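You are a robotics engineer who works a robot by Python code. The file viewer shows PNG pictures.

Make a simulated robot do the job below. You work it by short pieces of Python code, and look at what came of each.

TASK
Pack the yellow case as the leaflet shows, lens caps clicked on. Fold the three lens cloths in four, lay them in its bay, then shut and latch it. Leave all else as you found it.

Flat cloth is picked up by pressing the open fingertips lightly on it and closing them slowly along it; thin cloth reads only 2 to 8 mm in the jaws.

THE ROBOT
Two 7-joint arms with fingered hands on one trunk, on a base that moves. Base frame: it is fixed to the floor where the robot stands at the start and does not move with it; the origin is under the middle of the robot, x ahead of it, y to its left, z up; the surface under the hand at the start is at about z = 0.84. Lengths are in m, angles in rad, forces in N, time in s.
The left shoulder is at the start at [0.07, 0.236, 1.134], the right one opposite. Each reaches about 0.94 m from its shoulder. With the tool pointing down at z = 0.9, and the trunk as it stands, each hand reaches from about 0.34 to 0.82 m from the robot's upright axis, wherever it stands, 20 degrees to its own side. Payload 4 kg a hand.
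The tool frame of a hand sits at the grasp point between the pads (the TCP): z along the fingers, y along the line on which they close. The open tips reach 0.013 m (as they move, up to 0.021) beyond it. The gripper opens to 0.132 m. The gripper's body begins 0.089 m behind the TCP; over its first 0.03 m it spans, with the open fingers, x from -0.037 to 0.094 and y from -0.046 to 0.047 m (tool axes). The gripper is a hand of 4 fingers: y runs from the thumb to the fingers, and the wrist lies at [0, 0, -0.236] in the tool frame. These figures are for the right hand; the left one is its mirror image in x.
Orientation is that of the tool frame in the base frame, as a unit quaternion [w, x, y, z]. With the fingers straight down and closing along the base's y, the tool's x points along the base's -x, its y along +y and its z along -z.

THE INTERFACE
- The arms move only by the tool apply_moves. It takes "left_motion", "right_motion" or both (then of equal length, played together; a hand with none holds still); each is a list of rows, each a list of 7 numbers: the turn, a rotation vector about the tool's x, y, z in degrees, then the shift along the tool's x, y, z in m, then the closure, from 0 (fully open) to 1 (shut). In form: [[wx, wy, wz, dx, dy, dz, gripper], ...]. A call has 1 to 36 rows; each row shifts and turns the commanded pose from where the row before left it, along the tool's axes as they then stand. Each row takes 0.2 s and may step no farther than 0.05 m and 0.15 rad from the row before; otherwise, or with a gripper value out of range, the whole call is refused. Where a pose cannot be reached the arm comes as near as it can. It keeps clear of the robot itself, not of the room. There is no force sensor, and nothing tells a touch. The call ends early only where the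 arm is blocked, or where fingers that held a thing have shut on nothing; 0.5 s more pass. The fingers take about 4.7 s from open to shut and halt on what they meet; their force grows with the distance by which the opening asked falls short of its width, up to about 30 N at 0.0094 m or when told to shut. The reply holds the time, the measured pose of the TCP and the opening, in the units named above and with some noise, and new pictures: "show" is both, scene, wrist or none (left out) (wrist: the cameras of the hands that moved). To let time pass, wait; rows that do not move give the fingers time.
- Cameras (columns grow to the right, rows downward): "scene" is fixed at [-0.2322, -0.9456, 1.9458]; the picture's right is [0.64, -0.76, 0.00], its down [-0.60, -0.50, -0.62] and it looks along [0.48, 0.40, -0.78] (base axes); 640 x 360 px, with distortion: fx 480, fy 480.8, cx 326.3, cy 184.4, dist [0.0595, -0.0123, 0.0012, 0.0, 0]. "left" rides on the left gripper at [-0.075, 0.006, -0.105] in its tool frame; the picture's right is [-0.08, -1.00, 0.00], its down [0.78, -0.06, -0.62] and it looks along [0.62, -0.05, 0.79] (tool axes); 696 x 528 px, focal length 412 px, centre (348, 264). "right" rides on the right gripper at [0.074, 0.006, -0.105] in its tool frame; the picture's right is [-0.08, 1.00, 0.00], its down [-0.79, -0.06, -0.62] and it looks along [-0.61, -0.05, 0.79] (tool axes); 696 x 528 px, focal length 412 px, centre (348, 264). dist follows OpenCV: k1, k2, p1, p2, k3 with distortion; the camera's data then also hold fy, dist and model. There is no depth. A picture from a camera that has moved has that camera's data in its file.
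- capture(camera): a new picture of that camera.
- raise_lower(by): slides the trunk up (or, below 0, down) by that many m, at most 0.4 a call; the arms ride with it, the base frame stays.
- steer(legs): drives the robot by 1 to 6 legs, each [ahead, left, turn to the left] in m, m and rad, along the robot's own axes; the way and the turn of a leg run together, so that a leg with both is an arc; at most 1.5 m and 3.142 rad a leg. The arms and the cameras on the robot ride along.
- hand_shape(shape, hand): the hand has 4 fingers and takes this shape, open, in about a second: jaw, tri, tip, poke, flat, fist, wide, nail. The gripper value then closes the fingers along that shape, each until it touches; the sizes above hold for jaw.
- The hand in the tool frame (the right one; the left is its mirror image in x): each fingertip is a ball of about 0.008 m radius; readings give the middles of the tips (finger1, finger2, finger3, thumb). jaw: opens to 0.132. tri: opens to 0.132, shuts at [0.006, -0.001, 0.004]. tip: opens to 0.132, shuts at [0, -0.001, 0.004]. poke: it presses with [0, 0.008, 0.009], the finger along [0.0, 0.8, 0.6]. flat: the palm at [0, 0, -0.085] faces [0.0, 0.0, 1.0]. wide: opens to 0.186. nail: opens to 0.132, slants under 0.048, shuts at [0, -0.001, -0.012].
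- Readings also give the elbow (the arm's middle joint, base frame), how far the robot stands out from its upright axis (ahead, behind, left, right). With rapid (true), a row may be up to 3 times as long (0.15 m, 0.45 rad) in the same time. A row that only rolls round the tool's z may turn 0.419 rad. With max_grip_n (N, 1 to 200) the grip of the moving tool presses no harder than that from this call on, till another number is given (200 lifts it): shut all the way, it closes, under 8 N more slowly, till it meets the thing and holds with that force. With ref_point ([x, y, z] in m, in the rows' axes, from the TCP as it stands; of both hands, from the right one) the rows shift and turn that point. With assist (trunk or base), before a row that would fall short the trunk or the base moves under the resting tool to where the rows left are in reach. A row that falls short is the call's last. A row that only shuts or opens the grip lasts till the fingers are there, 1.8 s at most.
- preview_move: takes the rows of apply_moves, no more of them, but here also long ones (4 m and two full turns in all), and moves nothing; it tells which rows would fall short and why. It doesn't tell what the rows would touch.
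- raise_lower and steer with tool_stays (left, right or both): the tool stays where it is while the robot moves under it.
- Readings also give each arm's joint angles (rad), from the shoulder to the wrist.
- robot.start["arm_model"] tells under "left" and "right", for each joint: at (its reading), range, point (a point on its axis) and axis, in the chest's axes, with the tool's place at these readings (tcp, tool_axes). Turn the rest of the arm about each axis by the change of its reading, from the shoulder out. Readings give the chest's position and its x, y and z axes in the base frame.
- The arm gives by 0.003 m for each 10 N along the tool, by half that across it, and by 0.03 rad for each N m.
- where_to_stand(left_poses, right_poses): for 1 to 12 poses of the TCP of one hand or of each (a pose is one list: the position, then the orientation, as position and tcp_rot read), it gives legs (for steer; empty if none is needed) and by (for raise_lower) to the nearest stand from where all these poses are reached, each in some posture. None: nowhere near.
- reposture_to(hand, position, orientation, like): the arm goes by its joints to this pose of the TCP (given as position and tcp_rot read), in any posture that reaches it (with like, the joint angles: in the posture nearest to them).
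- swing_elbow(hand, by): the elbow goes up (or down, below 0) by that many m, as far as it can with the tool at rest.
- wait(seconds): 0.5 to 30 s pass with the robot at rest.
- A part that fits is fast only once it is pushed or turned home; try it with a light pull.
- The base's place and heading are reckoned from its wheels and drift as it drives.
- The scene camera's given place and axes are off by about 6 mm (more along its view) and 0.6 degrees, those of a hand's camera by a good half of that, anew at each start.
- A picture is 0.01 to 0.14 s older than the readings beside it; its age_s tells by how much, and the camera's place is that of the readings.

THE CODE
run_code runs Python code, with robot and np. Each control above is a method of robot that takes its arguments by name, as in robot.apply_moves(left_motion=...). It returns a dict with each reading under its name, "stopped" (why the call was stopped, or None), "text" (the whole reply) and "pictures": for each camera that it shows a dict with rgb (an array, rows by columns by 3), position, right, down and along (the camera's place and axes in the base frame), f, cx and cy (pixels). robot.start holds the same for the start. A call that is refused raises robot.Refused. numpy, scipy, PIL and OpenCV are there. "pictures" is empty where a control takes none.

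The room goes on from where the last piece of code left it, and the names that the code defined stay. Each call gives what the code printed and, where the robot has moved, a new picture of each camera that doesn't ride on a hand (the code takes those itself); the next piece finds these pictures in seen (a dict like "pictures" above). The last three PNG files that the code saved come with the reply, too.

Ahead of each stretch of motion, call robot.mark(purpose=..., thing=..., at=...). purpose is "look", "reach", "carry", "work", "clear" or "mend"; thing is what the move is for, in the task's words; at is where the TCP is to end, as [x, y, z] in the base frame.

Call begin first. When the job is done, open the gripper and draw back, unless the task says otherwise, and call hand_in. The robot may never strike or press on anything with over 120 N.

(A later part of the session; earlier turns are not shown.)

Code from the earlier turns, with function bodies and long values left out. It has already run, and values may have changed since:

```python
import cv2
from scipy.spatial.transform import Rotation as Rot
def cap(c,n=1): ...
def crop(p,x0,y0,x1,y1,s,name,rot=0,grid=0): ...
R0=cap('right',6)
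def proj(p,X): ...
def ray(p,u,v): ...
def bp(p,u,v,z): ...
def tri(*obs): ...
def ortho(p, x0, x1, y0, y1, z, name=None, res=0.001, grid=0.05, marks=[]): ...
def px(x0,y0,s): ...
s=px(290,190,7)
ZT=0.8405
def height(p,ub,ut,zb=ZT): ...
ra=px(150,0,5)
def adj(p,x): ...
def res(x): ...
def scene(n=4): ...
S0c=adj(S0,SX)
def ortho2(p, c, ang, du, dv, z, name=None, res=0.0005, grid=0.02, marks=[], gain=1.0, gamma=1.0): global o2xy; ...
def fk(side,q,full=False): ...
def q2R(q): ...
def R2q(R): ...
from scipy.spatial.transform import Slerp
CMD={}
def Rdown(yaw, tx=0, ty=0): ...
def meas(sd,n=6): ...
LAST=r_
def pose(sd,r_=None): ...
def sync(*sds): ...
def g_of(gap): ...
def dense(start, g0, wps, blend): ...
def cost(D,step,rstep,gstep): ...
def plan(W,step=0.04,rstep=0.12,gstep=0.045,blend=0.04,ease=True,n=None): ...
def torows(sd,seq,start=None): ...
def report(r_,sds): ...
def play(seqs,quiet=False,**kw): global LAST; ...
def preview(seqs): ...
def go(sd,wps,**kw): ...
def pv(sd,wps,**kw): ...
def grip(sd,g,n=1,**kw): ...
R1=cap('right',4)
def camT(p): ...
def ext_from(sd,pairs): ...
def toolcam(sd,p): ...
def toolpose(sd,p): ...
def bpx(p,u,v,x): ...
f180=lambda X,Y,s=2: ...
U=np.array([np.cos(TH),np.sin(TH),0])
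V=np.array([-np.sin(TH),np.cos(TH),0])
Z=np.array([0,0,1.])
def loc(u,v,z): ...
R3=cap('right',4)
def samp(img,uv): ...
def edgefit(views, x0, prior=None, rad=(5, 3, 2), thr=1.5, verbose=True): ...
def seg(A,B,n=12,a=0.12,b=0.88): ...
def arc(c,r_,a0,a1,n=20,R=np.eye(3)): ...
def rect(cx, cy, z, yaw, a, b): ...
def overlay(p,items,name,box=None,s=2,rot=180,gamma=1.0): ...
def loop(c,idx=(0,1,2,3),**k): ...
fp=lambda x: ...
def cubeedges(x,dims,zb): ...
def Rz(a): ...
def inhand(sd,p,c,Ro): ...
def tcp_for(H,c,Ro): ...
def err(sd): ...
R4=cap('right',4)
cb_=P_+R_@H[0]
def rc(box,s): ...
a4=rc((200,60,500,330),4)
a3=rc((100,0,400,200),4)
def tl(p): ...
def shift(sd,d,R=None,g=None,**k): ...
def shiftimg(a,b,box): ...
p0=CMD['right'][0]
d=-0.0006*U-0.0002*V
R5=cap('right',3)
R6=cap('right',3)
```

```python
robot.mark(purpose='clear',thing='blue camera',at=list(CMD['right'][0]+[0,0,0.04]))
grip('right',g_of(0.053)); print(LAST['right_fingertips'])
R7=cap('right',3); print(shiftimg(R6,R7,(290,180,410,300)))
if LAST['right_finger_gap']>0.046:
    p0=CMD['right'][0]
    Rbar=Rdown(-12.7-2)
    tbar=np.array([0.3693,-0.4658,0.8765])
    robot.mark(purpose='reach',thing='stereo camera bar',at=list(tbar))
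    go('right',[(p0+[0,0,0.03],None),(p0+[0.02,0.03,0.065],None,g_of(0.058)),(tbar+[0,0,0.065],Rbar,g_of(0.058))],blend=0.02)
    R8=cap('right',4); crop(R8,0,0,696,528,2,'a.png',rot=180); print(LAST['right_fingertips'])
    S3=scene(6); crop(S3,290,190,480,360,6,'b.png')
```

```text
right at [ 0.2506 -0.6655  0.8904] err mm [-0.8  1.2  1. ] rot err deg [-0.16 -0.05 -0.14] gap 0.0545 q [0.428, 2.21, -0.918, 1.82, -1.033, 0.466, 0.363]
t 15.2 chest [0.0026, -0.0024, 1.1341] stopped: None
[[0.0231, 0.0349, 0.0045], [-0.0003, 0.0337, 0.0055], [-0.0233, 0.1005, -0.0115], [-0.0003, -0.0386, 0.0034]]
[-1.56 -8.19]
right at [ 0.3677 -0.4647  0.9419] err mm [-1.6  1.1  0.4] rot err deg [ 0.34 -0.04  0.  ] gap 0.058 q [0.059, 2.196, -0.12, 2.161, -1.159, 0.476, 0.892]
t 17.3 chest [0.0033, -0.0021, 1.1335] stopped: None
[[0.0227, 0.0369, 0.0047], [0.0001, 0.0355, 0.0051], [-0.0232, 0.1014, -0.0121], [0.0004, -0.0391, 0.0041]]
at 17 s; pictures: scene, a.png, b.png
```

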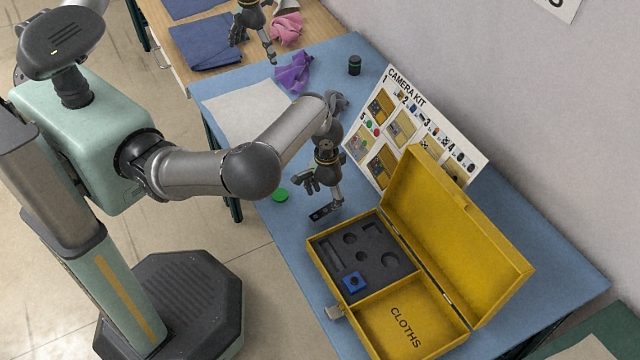

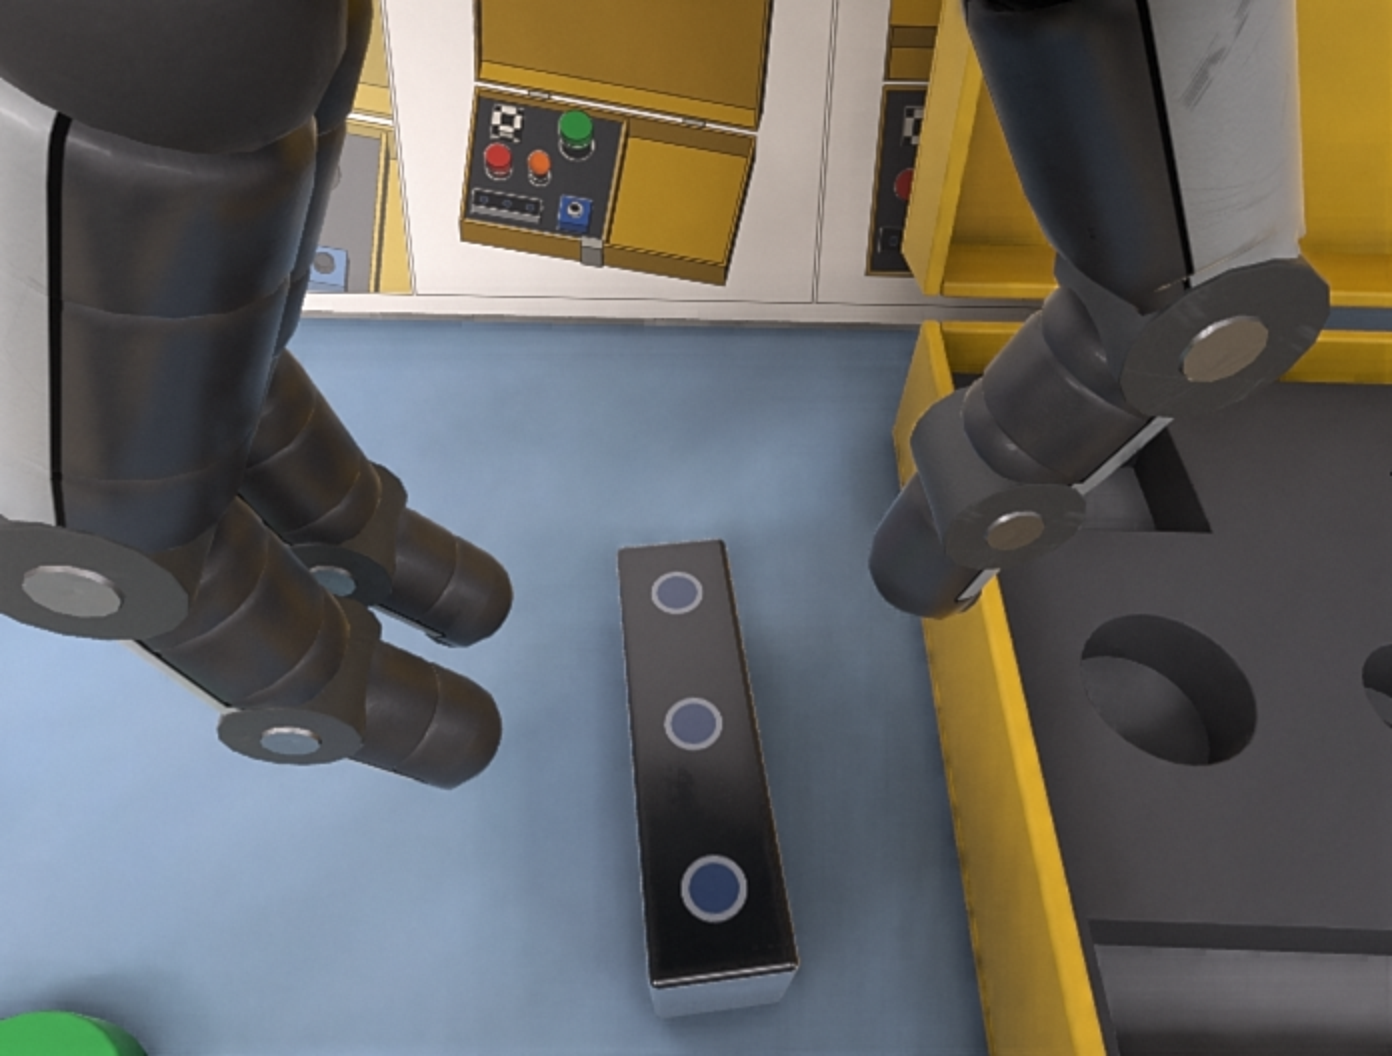

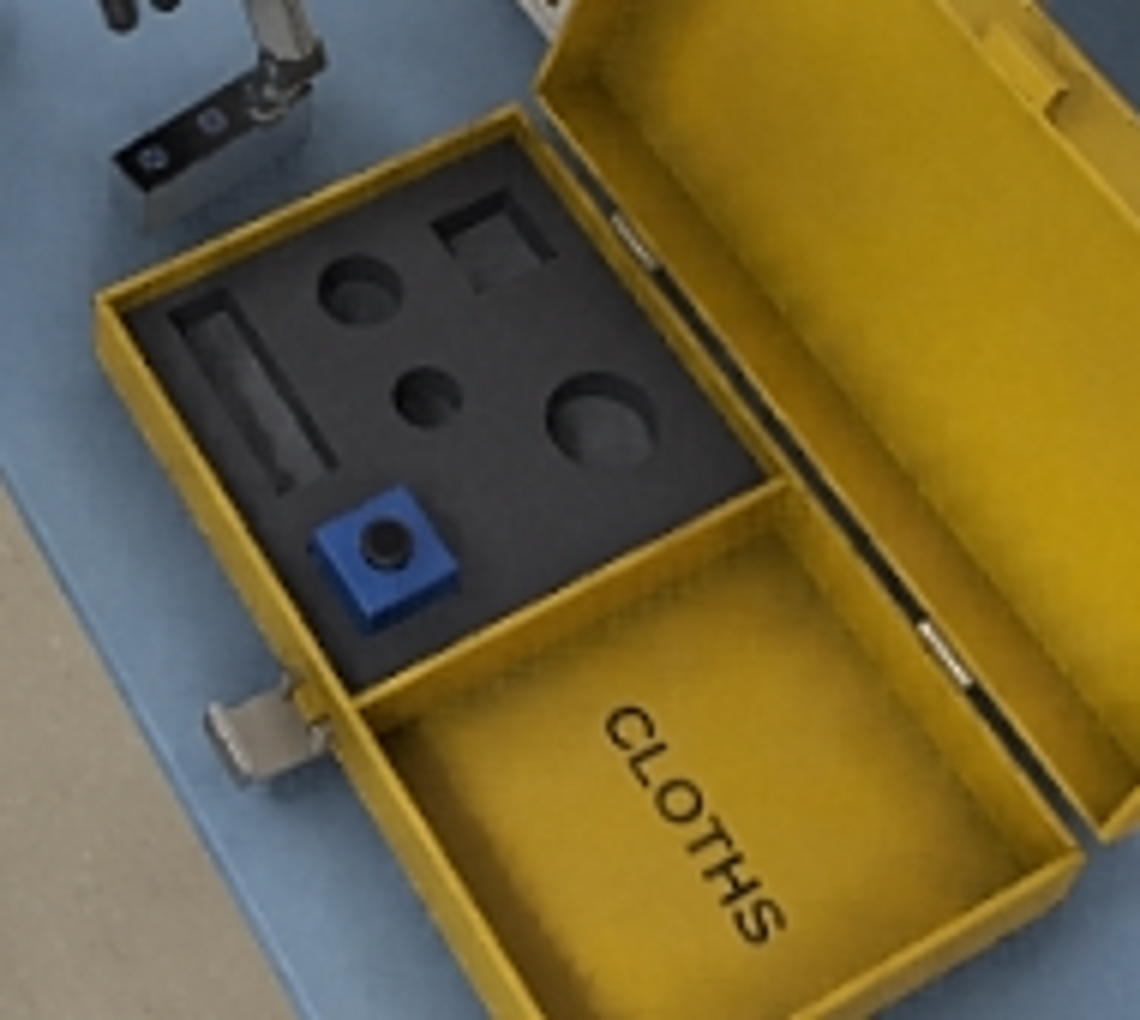

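```python
print([tri((R8,*f180(*a)),(R3,*f180(*q)),(R0,*ra(*w))) for a,q,w in zip([(677,592),(693,724),(714,888)],[(107,740),(90,860),(69,1005)],[(335,974),(316,688),(295,342)])])
fb=lambda x,z=0.8775:loop(rect(x[0],x[1],z,x[2],x[3],x[4]),(0,1,2))
for z in (0.876,0.8775): print(z,[bp(R8,*f180(*q),z) for q in [(653,986),(618,549),(723,540),(797,968),(693,724)]])
print(height(R8,f180(660,1019),f180(650,988),0.841),height(R8,f180(783,1003),f180(798,968),0.841))
print('checker pocket',tri((R8,*f180(1211,533)),(S0c,*s(648,298))))
# round pockets
def ring(x,z=None): return arc([x[0],x[1],x[3] if z is None else z],x[2],0,350,36)
c=loc(0.060,0.034,0)
xg=edgefit([(R4,ring),(R5,ring),(R6,ring)],[c[0]-0.002,c[1]-0.002,0.024,0.875],rad=(10,6,4,3,2),thr=1.0); print(tl([xg[0],xg[1],xg[3]]))
c=bp(R8,*f180(1168,688),0.875)
xr=edgefit([(R8,lambda x:ring(x,0.8745))],[c[0],c[1],0.019],rad=(6,4,3,2),thr=1.0); print(tl([xr[0],xr[1],0]))
for p_,qs in [(R3,[(388,971),(798,914)]),(R4,[(428,875)]),(R5,[(402,845)]),(R6,[(383,821)]),(R8,[(1088,920)])]:
    print([tl(bp(p_,*f180(*q),0.8745)) for q in qs])
print(tri((R4,*f180(428,875)),(R6,*f180(383,821))),tri((R3,*f180(388,971)),(R8,*f180(1088,920))))
overlay(R6,[ring(xg)],'a.png',box=(330,350,480,450),s=6,gamma=0.6)
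overlay(R8,[ring(xr,0.8745)],'b.png',box=(0,0,200,330),s=3.5,gamma=0.6)
crop(R7,0,0,696,528,2,'c.png',rot=180)
```

```text
[(array([ 0.403 , -0.4731,  0.8779]), [0.0005542394231392318, 0.0008631897874841767, 0.0006188387210176167]), (array([ 0.3696, -0.4658,  0.8772]), [0.0003368682025683128, 0.0008795563344554917, 0.0007236129562881072]), (array([ 0.3361, -0.4584,  0.8767]), [0.00044432219295332024, 0.0010592450021587496, 0.0008044489234653941])]
0.876 [array([ 0.3242, -0.4426,  0.876 ]), array([ 0.422 , -0.4639,  0.876 ]), array([ 0.4159, -0.4904,  0.876 ]), array([ 0.3183, -0.4686,  0.876 ]), array([ 0.3702, -0.4663,  0.876 ])]
0.8775 [array([ 0.324 , -0.4425,  0.8775]), array([ 0.4209, -0.4637,  0.8775]), array([ 0.4148, -0.4899,  0.8775]), array([ 0.3181, -0.4684,  0.8775]), array([ 0.3696, -0.4661,  0.8775])]
(array([ 0.3234, -0.4426,  0.841 ]), np.float64(0.0387768993298696), array([-1.9131,  0.3661])) (array([ 0.3174, -0.4688,  0.841 ]), np.float64(0.03744928316858172), array([-1.655 , -0.9159]))
checker pocket (array([ 0.3967, -0.6257,  0.8725]), [0.017022006849345572, 0.017022006849345624])
fit [ 0.3577 -0.6921  0.0241  0.8755] rms 0.46 n [36, 36, 36]
[0.0602 0.0318 0.8755]
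fit [ 0.344  -0.5731  0.0192] rms 0.24 n [36]
[0.0045 0.1379 0.    ]
[array([-0.0476,  0.1682,  0.8745]), array([-0.048 ,  0.0659,  0.8745])]
[array([-0.0791,  0.0658,  0.8745])]
[array([-0.079 ,  0.0658,  0.8745])]
[array([-0.0792,  0.0655,  0.8745])]
[array([-0.0467,  0.1692,  0.8745])]
(array([ 0.2412, -0.6097,  0.8715]), [5.288018063481771e-05, 5.288018063458408e-05]) (array([ 0.3073, -0.5258,  0.8732]), [0.00040966717297979754, 0.0004096671729797926])
at 17 s; pictures: a.png, b.png, c.png
```

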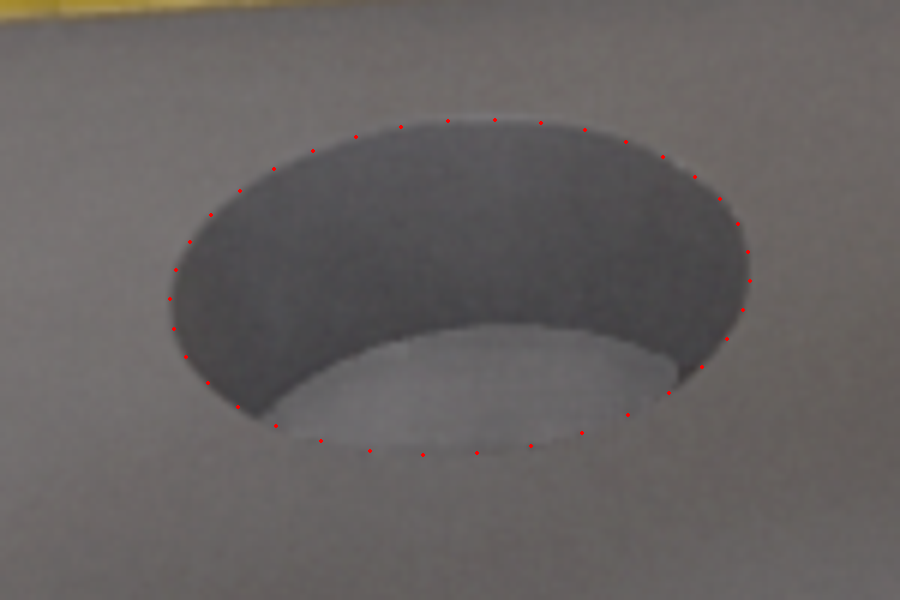

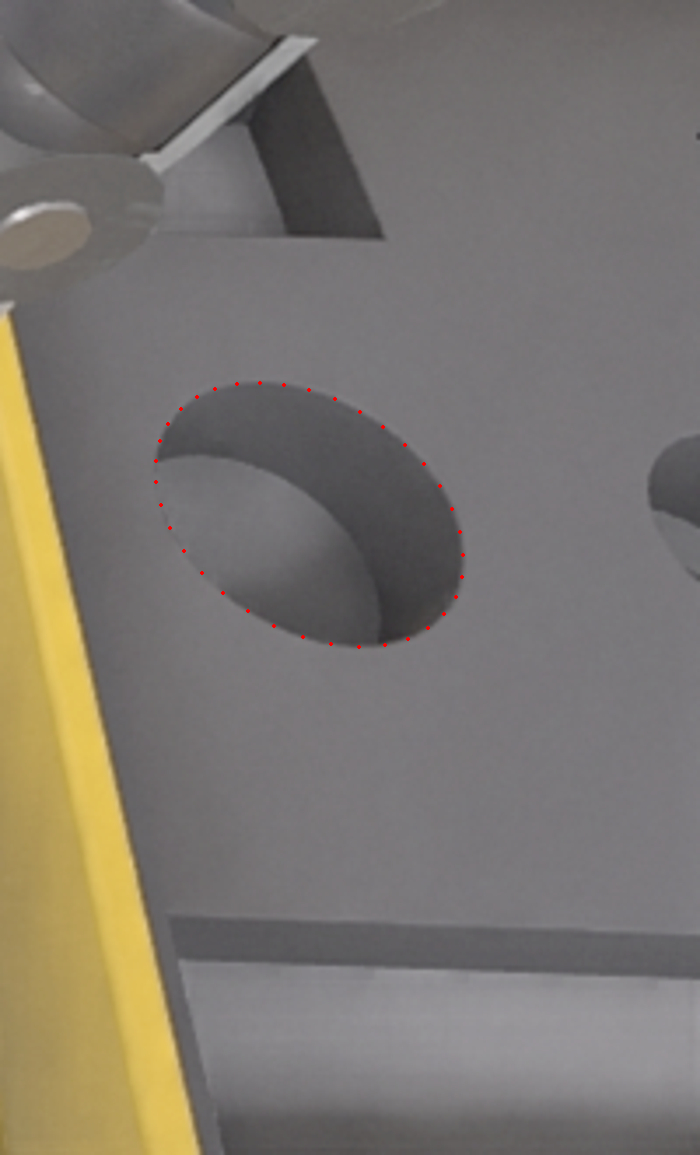

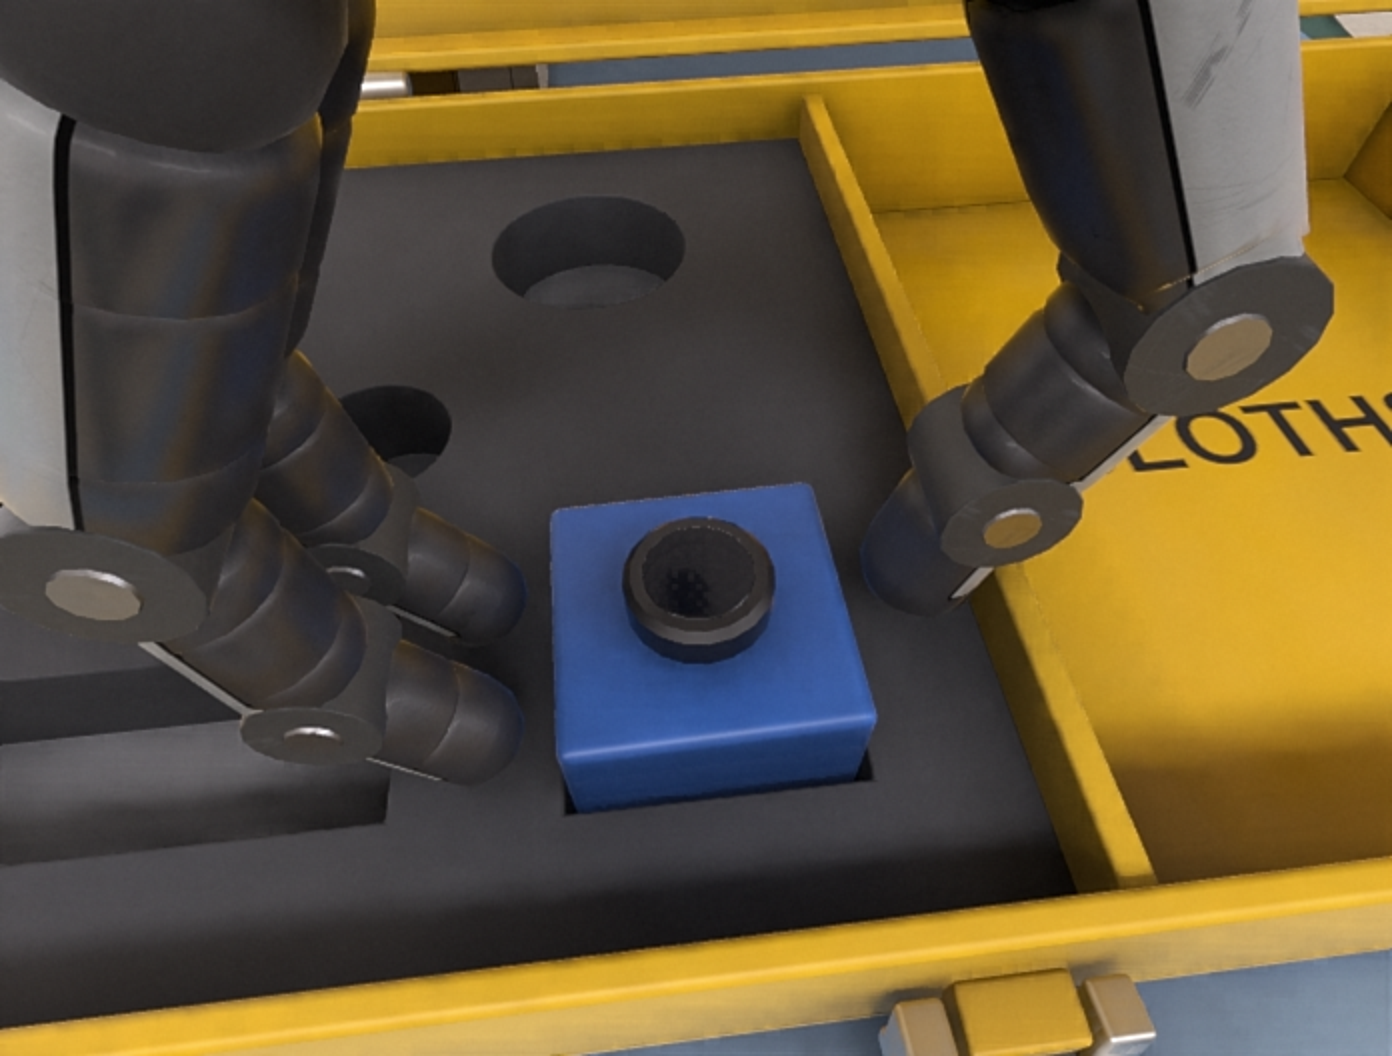

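```python
cbar=np.array([0.3696,-0.4661,0.8705])
tb=cbar-Rbar@np.array([0.002,-0.001,0.0048])
go('right',[(tb-err('right'),Rbar,g_of(0.045))],step=0.022)
grip('right',g_of(0.015),max_grip_n=12)
print(LAST['right_fingertips'])
R9=cap('right',4); crop(R9,0,0,696,528,2,'a.png',rot=180)
```

```text
right at [ 0.3715 -0.4665  0.8755] err mm [-1.9  0.2  0.6] rot err deg [ 0.21 -0.14  0.  ] gap 0.0458 q [-0.072, 2.1, -0.145, 2.159, -1.089, 0.309, 0.904]
t 18.7 chest [0.0033, -0.0023, 1.1335] stopped: None
right at [ 0.3714 -0.4665  0.8754] err mm [-2.   0.2  0.5] rot err deg [ 0.21 -0.14  0.  ] gap 0.0255 q [-0.07, 2.1, -0.145, 2.161, -1.089, 0.309, 0.904]
t 20.0 chest [0.0033, -0.0023, 1.1335] stopped: None
[[0.0228, 0.018, 0.0045], [-0.0003, 0.02, 0.0046], [-0.0229, 0.093, -0.004], [0.0, -0.0211, 0.0025]]
at 20 s; pictures: scene, a.png
```

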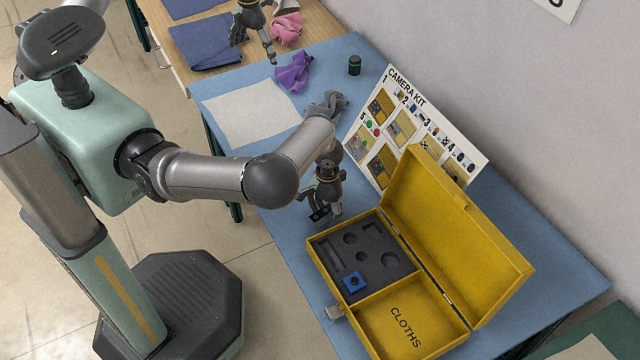

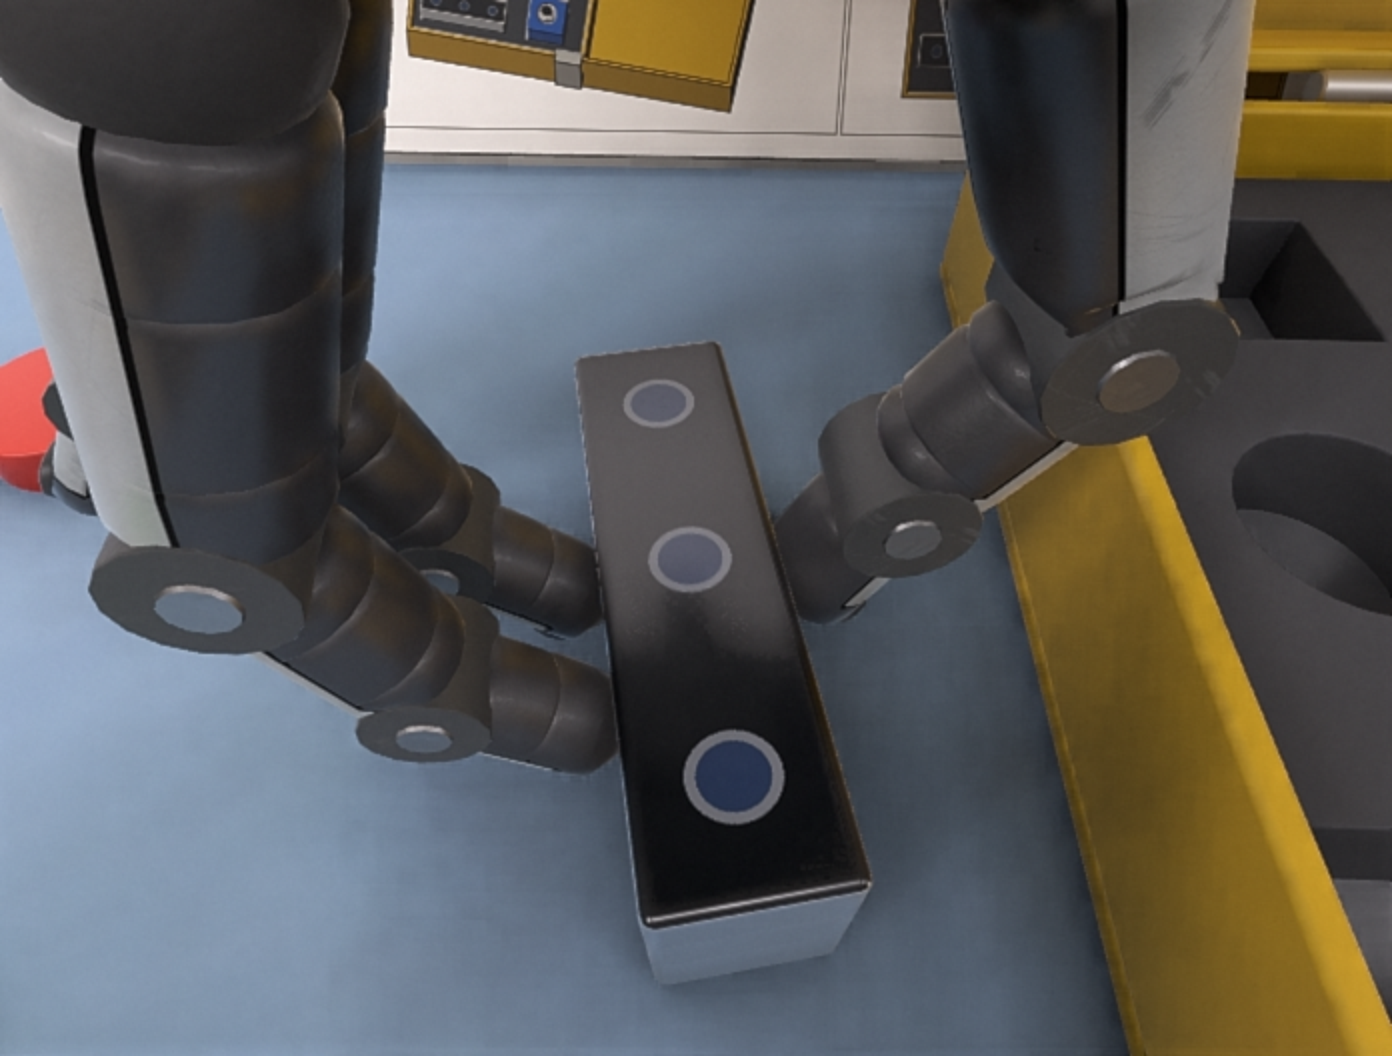

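```python
Ls=[bp(R9,*f180(*q),0.8775) for q in [(659,403),(690,559),(734,777)]]; print(Ls,np.linalg.norm(Ls[0]-Ls[1]),np.linalg.norm(Ls[2]-Ls[1]))
yb=np.degrees(np.arctan2(*(Ls[0]-Ls[2])[[1,0]])); print(yb)
print([bp(R9,*f180(*q),0.841) for q in [(660,984),(833,953)]],[bp(R9,*f180(*q),0.8765) for q in [(646,925),(871,886)]])
H=inhand('right',R9,[Ls[1][0],Ls[1][1],0.841],Rz(yb)); print(H)
ZF=0.874
cp=loc(-0.0633,0.1175,ZF+0.008)
pt,Rt=tcp_for(H,cp,Rz(-21.25-90))
robot.mark(purpose='carry',thing='stereo camera bar',at=list(pt-[0,0,0.025]))
e=err('right'); p0=CMD['right'][0]; R0_=CMD['right'][1]
mid=Slerp([0,1],Rot.from_matrix([R0_,Rt]))
W=[(p0+[0,0,0.03],None),(p0+[-0.005,-0.005,0.07],mid(0.15).as_matrix()),(pt-e+[0.0,0.0,0.035],Rt),(pt-e,Rt)]
pv('right',W); go('right',W,step=0.035,rstep=0.14,blend=0.025)
R10=cap('right',4)
P_,R_=toolpose('right',R10); cb_=P_+R_@H[0]; print('bottom',tl(cb_),'yaw',Rot.from_matrix(R_@H[1]).as_euler('xyz',degrees=True))
overlay(R10,[loop(rect(cp[0],cp[1],ZF,-21.25,0.0314,0.103))],'a.png',s=2,gamma=0.7); print(LAST['right_fingertips'],shiftimg(R9,R10,(300,100,380,340)))
```

```text
[array([ 0.4047, -0.4722,  0.8775]), array([ 0.3703, -0.4662,  0.8775]), array([ 0.336 , -0.4603,  0.8775])] 0.034879300751290206 0.0347565030522568
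-9.817233806143651
[array([ 0.3228, -0.445 ,  0.841 ]), array([ 0.3181, -0.4712,  0.841 ])] [array([ 0.3233, -0.4446,  0.8765]), array([ 0.3186, -0.4711,  0.8765])]
(array([0.0015, 0.0003, 0.0345]), array([[-0.9962,  0.0861, -0.0018],
       [ 0.0862,  0.9963, -0.0026],
       [ 0.0015, -0.0027, -1.    ]]))
18 rows: every row is in reach
right fingertips at the last pose, as now bent (base frame): [[0.299, -0.556, 0.913], [0.291, -0.577, 0.912], [0.346, -0.63, 0.921], [0.254, -0.559, 0.914]]
right at [ 0.2729 -0.5682  0.9162] err mm [-1.7  0.8  0.2] rot err deg [-0.03 -0.09  0.05] gap 0.0252 q [0.49, 2.238, -0.73, 2.115, -1.143, 0.417, 2.271]
t 23.7 chest [0.003, -0.0025, 1.1334] stopped: None
bottom [-0.0632  0.1164  0.8819] yaw [   0.0636   -0.2033 -111.2803]
[[0.023, 0.0192, 0.0042], [-0.0003, 0.02, 0.0046], [-0.0231, 0.0792, 0.0028], [0.0, -0.0211, 0.0025]] [1.1  0.48]
at 24 s; pictures: scene, a.png
```

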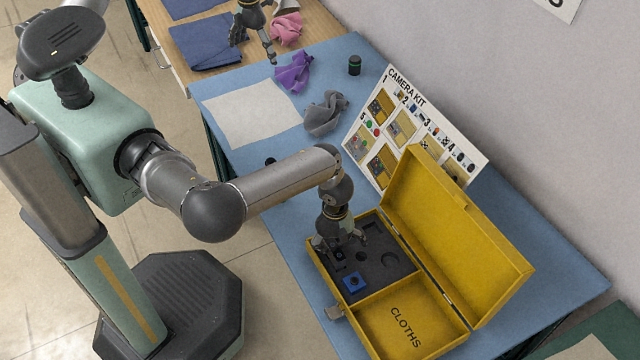

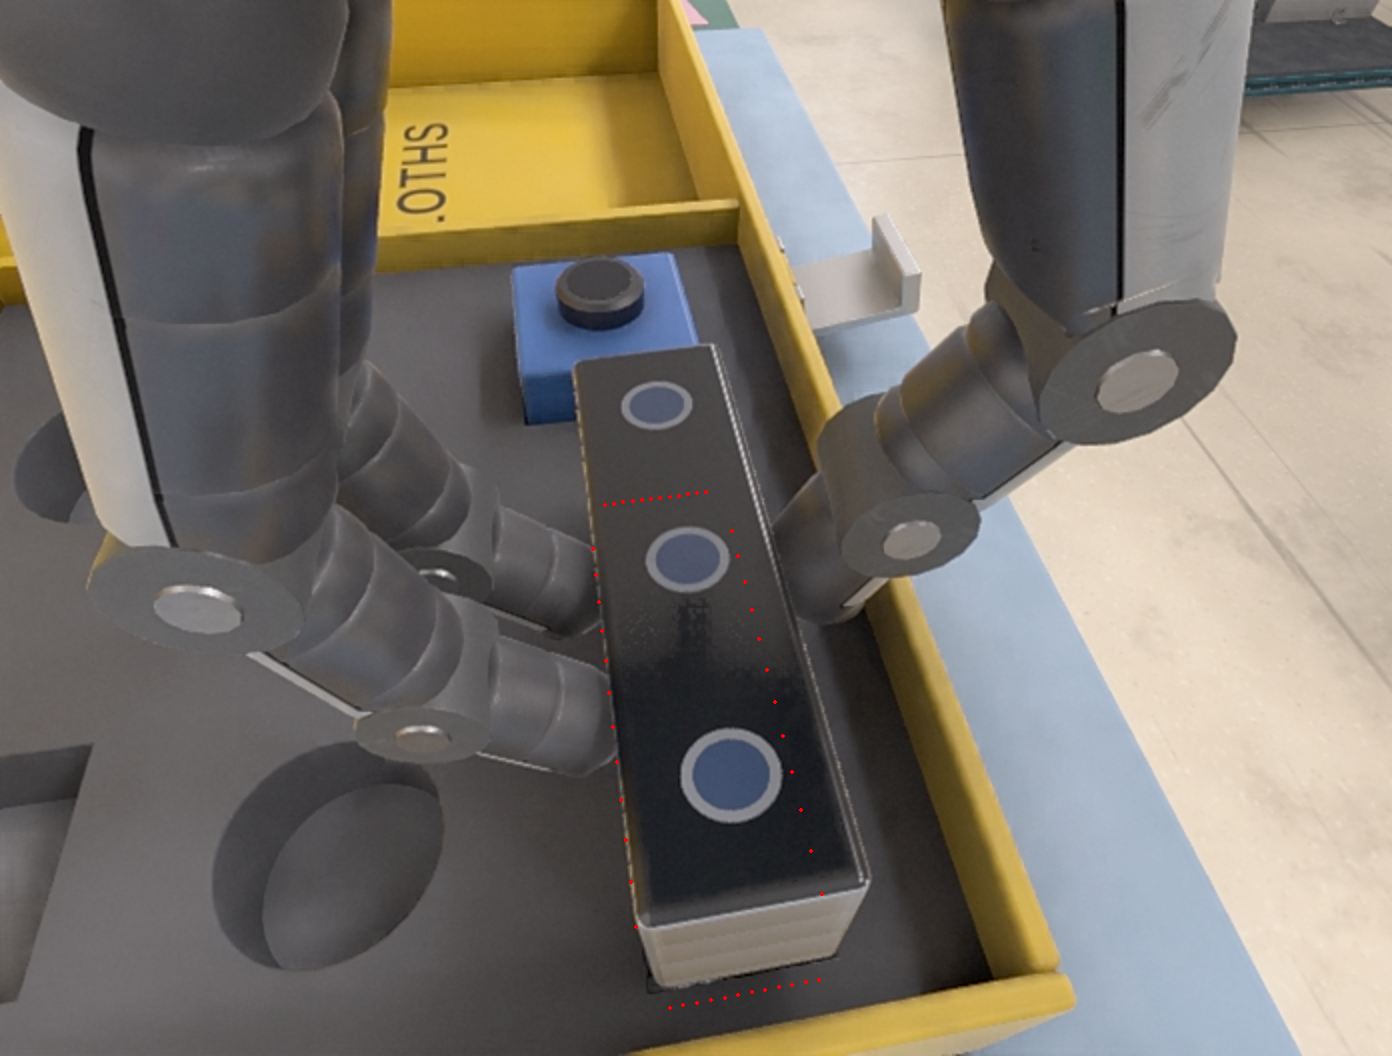

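```python
c=bp(R10,*f180(328,855),ZF)
xr2=edgefit([(R10,lambda x:ring(x,ZF))],[c[0],c[1],0.019],rad=(6,4,3,2),thr=1.0); print('red',tl([xr2[0],xr2[1],0]))
xr=edgefit([(R8,lambda x:ring(x,ZF))],xr,rad=(3,2),thr=1.0); print('red R8',tl([xr[0],xr[1],0]))
print('checker corner',tl(bp(R10,*f180(92,744),ZF)),tl(bp(R8,*f180(1211,533),ZF)),tl(bp(R9,*f180(1385,341),ZF)),tl(bp(R9,*f180(1298,222),ZF)),tl(bp(R10,*f180(17,1000),ZF)),tl(bp(R0,*px(0,0,4)(211,973),ZF)),tl(bp(R0,*px(0,0,4)(178,752),ZF)))
print('blue pocket',tl(bp(R10,*f180(524,424),ZF)),tl(bp(R3,*f180(884,843),ZF)))
overlay(R10,[],'a.png',box=(250,10,400,110),s=8,gamma=0.55)
```

```text
fit [ 0.3417 -0.5752  0.0193] rms 0.43 n [36]
red [0.0031 0.1351 0.    ]
fit [ 0.3442 -0.5734  0.0192] rms 0.26 n [36]
red R8 [0.0047 0.1376 0.    ]
checker corner [0.049  0.1084 0.874 ] [0.0504 0.1116 0.874 ] [0.0514 0.1108 0.874 ] [0.094  0.1104 0.874 ] [0.0487 0.1511 0.874 ] [0.0926 0.1542 0.874 ] [0.0509 0.1551 0.874 ]
blue pocket [-0.034   0.0363  0.874 ] [-0.0336  0.0393  0.874 ]
at 24 s; pictures: a.png
```

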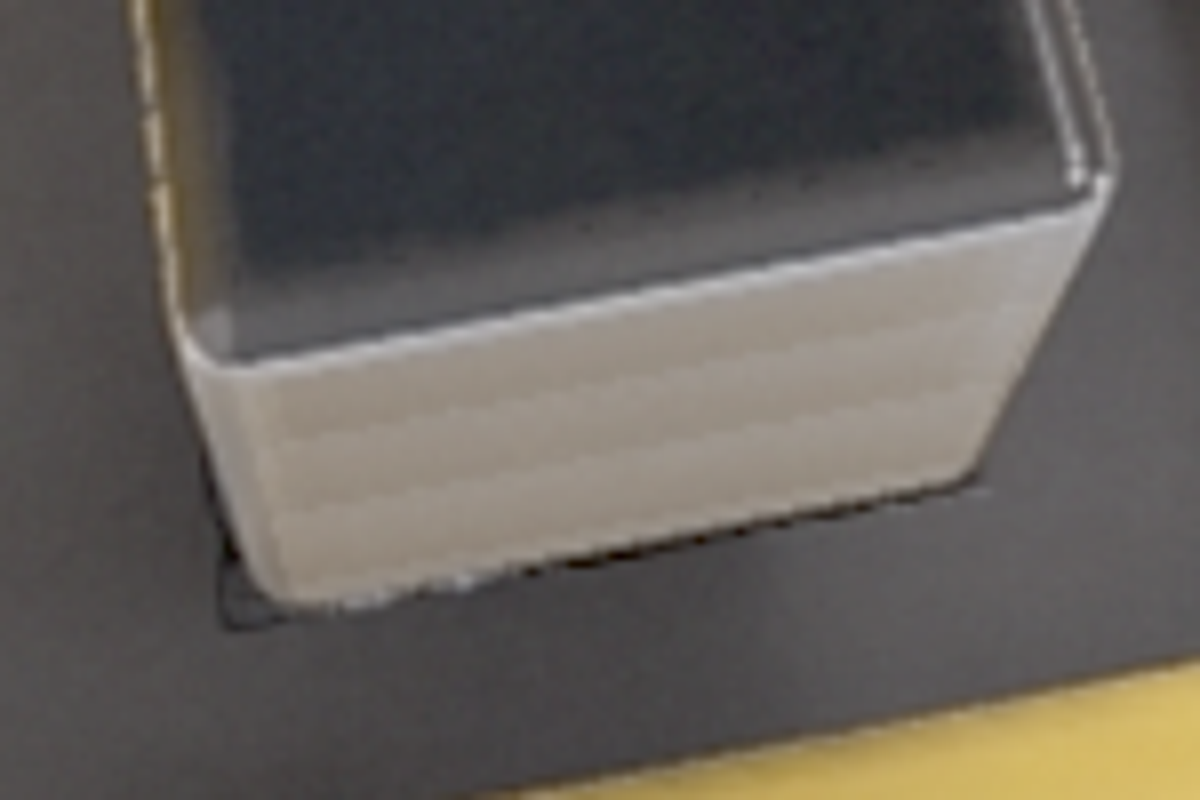

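```python
a=rc((250,10,400,110),8)
print('slot',tl(bp(R10,*a(220,634),ZF)),tl(bp(R10,*a(985,482),ZF)))
print('bar end bottom',tl(bp(R10,*a(275,613),cb_[2])),tl(bp(R10,*a(973,474),cb_[2])))
Ls=[tl(bp(R10,*f180(*q),cb_[2]+0.0365)) for q in [(657,405),(687,559),(731,776)]]; print(Ls)
print('blue top',[tl(bp(R10,*f180(*q),0.888)) for q in [(512,266),(675,252),(521,375)]], 'wall',tl(bp(R10,*f180(740,207),0.8865)),tl(bp(R10,*f180(990,977),ZF)),tl(bp(R10,*f180(738,244),ZF)))
```

```text
slot [-0.0481  0.1666  0.874 ] [-0.0791  0.1663  0.874 ]
bar end bottom [-0.0504  0.1675  0.8819] [-0.0772  0.1672  0.8819]
[array([-0.0629,  0.0819,  0.9184]), array([-0.0628,  0.1164,  0.9184]), array([-0.0629,  0.1511,  0.9184])]
blue top [array([-0.0348, -0.011 ,  0.888 ]), array([-0.0797, -0.0103,  0.888 ]), array([-0.0356,  0.0341,  0.888 ])] wall [-0.1027 -0.0324  0.8865] [-0.102   0.1731  0.874 ] [-0.1027 -0.0325  0.874 ]
at 24 s; pictures: none, as the robot has not moved
```

```python
p0=CMD['right'][0]; d=-0.0019*V
go('right',[(p0+d-0.003*Z,None),(p0+d-0.015*Z,None)],step=0.005,ease=False,blend=0.001)
R11=cap('right',3); sh=shiftimg(R10,R11,(300,100,380,340)); print(sh,LAST['right_fingertips'])
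if np.abs(sh).max()<1.0:
    shift('right',[0,0,-0.013],step=0.0065,ease=False)
    R12=cap('right',3); print(shiftimg(R10,R12,(300,100,380,340)),LAST['right_fingertips'])
    crop(R12,0,0,696,528,2,'b.png',rot=180)
else: crop(R11,0,0,696,528,2,'b.png',rot=180)
```

```text
right at [ 0.2727 -0.5701  0.9013] err mm [-1.2  0.7  0.3] rot err deg [-0.03 -0.09 -0.04] gap 0.0252 q [0.489, 2.215, -0.763, 2.115, -1.124, 0.382, 2.271]
t 24.9 chest [0.0027, -0.0028, 1.1334] stopped: None
[0.03 0.01] [[0.023, 0.0192, 0.0042], [-0.0003, 0.02, 0.0046], [-0.0231, 0.0792, 0.0028], [0.0, -0.0211, 0.0025]]
right at [ 0.2729 -0.57    0.8902] err mm [-1.   0.8  2.2] rot err deg [-0.28 -0.12  0.05] gap 0.0241 q [0.487, 2.197, -0.785, 2.117, -1.108, 0.353, 2.274]
t 25.6 chest [0.0025, -0.0023, 1.1335] stopped: None
[-1.29 -0.44] [[0.0229, 0.0184, 0.0046], [-0.0003, 0.02, 0.0046], [-0.0233, 0.0779, 0.0036], [0.0, -0.0211, 0.0025]]
at 26 s; pictures: scene, b.png
```

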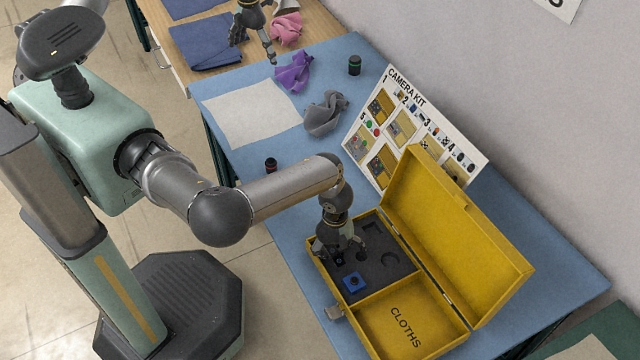

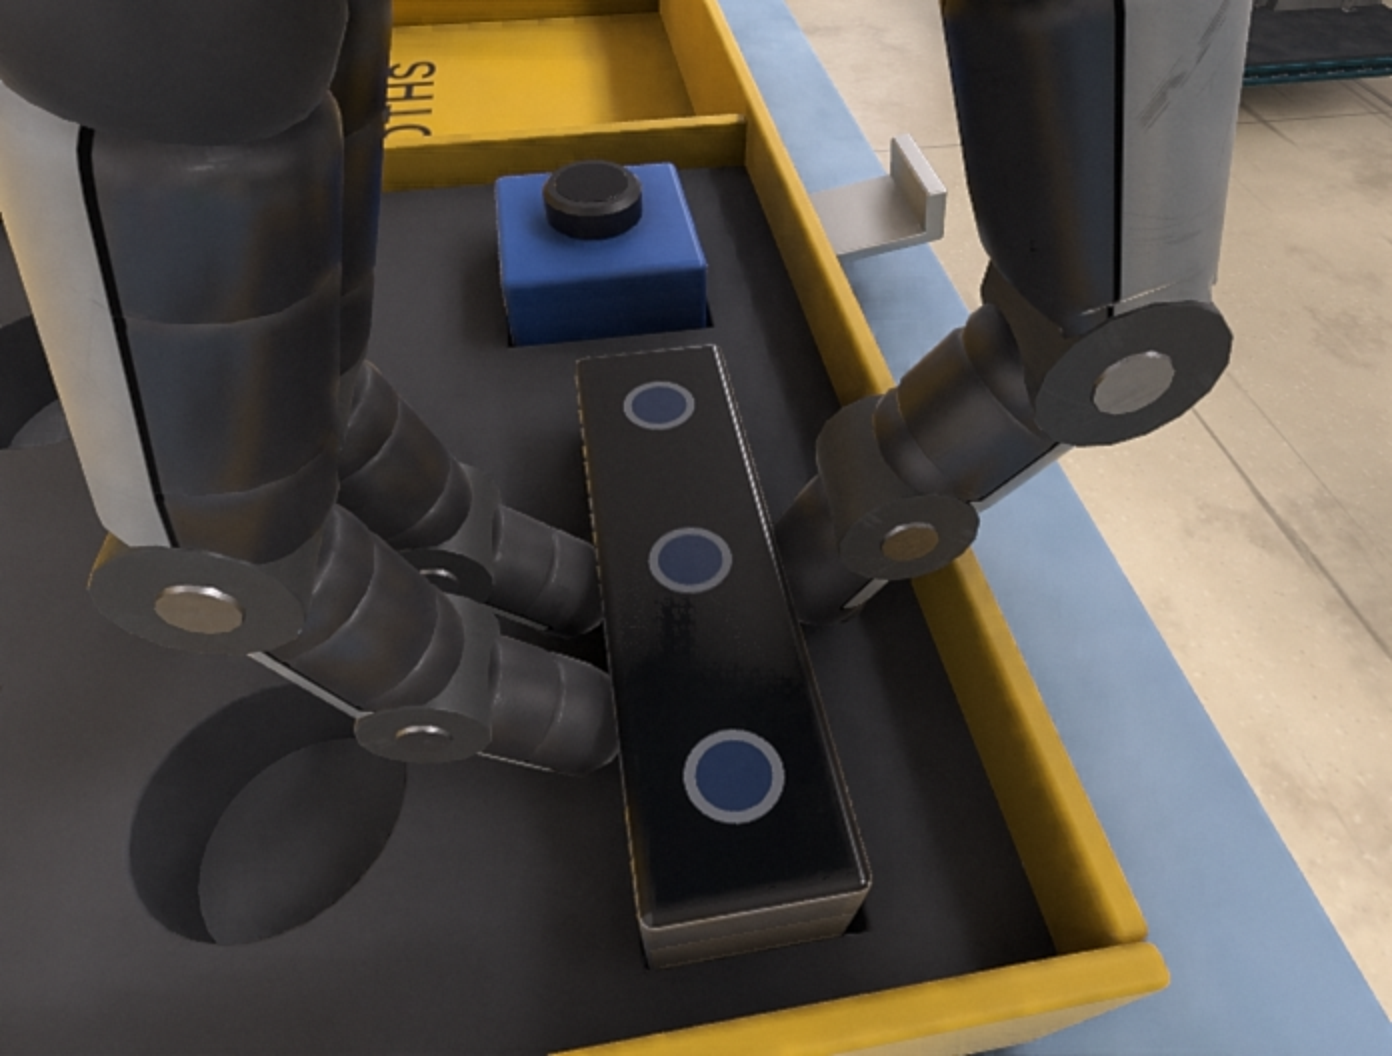

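```python
robot.mark(purpose='clear',thing='stereo camera bar',at=list(CMD['right'][0]+[0,0,0.04]))
shift('right',[0,0,0.003],g=g_of(0.033),gstep=0.05)
R13=cap('right',3); print(shiftimg(R12,R13,(310,100,370,340)),LAST['right_fingertips'])
crop(R13,0,0,696,528,2,'b.png',rot=180)
def tb_(p): return np.array([p@U,p@V,p[2]])
def T(u,v,z): return u*U+v*V+z*Z
def bpv(p,uv,v):
    d=ray(p,*uv); return p['position']+d*(v-p['position']@V)/(d@V)
a=px(330,55,8)
c=bp(S0c,*a(88,715),ZT); print('leaflet BL',tb_(c))
tlc=bpv(S0c,a(480,63),c@V); print('TL',tb_(tlc),tlc,'TR',tb_(bp(S0c,*a(1273,848),tlc[2])))
vl=loc(0,0.183,0)@V
print('lid left rim top',tb_(bpv(S0c,a(615,727),vl)),'left back top',tb_(bpv(S0c,a(712,703),vl)),'rim bottom',tb_(bpv(S0c,s(622,108),vl)),'origin',tb_(loc(0,0,0)))
for nm,q in dict(marker=[0.8903,-0.382,0],checker=[0.921,-0.277,0],green=[0.94,-0.128,0],red=[0.4036,-0.2308,0]).items(): print(nm,tb_(np.array(q)))
print(height(R1,f180(859,131),f180(865,65)),height(R1,f180(859,131),f180(875,22)),height(R1,f180(680,131),f180(687,64)))
print(height(S0c,px(160,0,6)(1166,425),px(160,0,6)(1170,352)))
```

```text
right at [ 0.2722 -0.5699  0.8911] err mm [-1.7  0.9  0.1] rot err deg [-0.12 -0.16  0.05] gap 0.0331 q [0.489, 2.199, -0.784, 2.117, -1.11, 0.358, 2.274]
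t 27.3 chest [0.0026, -0.0026, 1.1334] stopped: None
[-0.56 -7.62] [[0.0236, 0.0233, 0.0053], [-0.0001, 0.0235, 0.005], [-0.0229, 0.0961, -0.0069], [0.0006, -0.0257, 0.0032]]
leaflet BL [ 0.6961 -0.0746  0.8405]
TL [ 0.8444 -0.0746  1.1012] [ 0.7603 -0.3749  1.1012] TR [ 0.8427 -0.496   1.1012]
lid left rim top [ 0.6985 -0.3648  1.103 ] left back top [ 0.7363 -0.3648  1.0947] rim bottom [ 0.6435 -0.3648  0.895 ] origin [ 0.5235 -0.5478  0.    ]
marker [ 0.9682 -0.0342  0.    ]
checker [0.9588 0.0748 0.    ]
green [0.9227 0.2206 0.    ]
red [ 0.4597 -0.0692  0.    ]
(array([ 0.8903, -0.382 ,  0.8405]), np.float64(0.0319393316472992), array([-2.0318, -0.3115])) (array([ 0.8903, -0.382 ,  0.8405]), np.float64(0.05119437012514997), array([-0.3676, -0.0564])) (array([ 0.8958, -0.2897,  0.8405]), np.float64(0.03267242819000827), array([ 4.1172, -0.0775]))
(array([ 0.9424, -0.1286,  0.8405]), np.float64(0.053060943004190925), array([0.2828, 0.0229]))
at 27 s; pictures: scene, b.png
```

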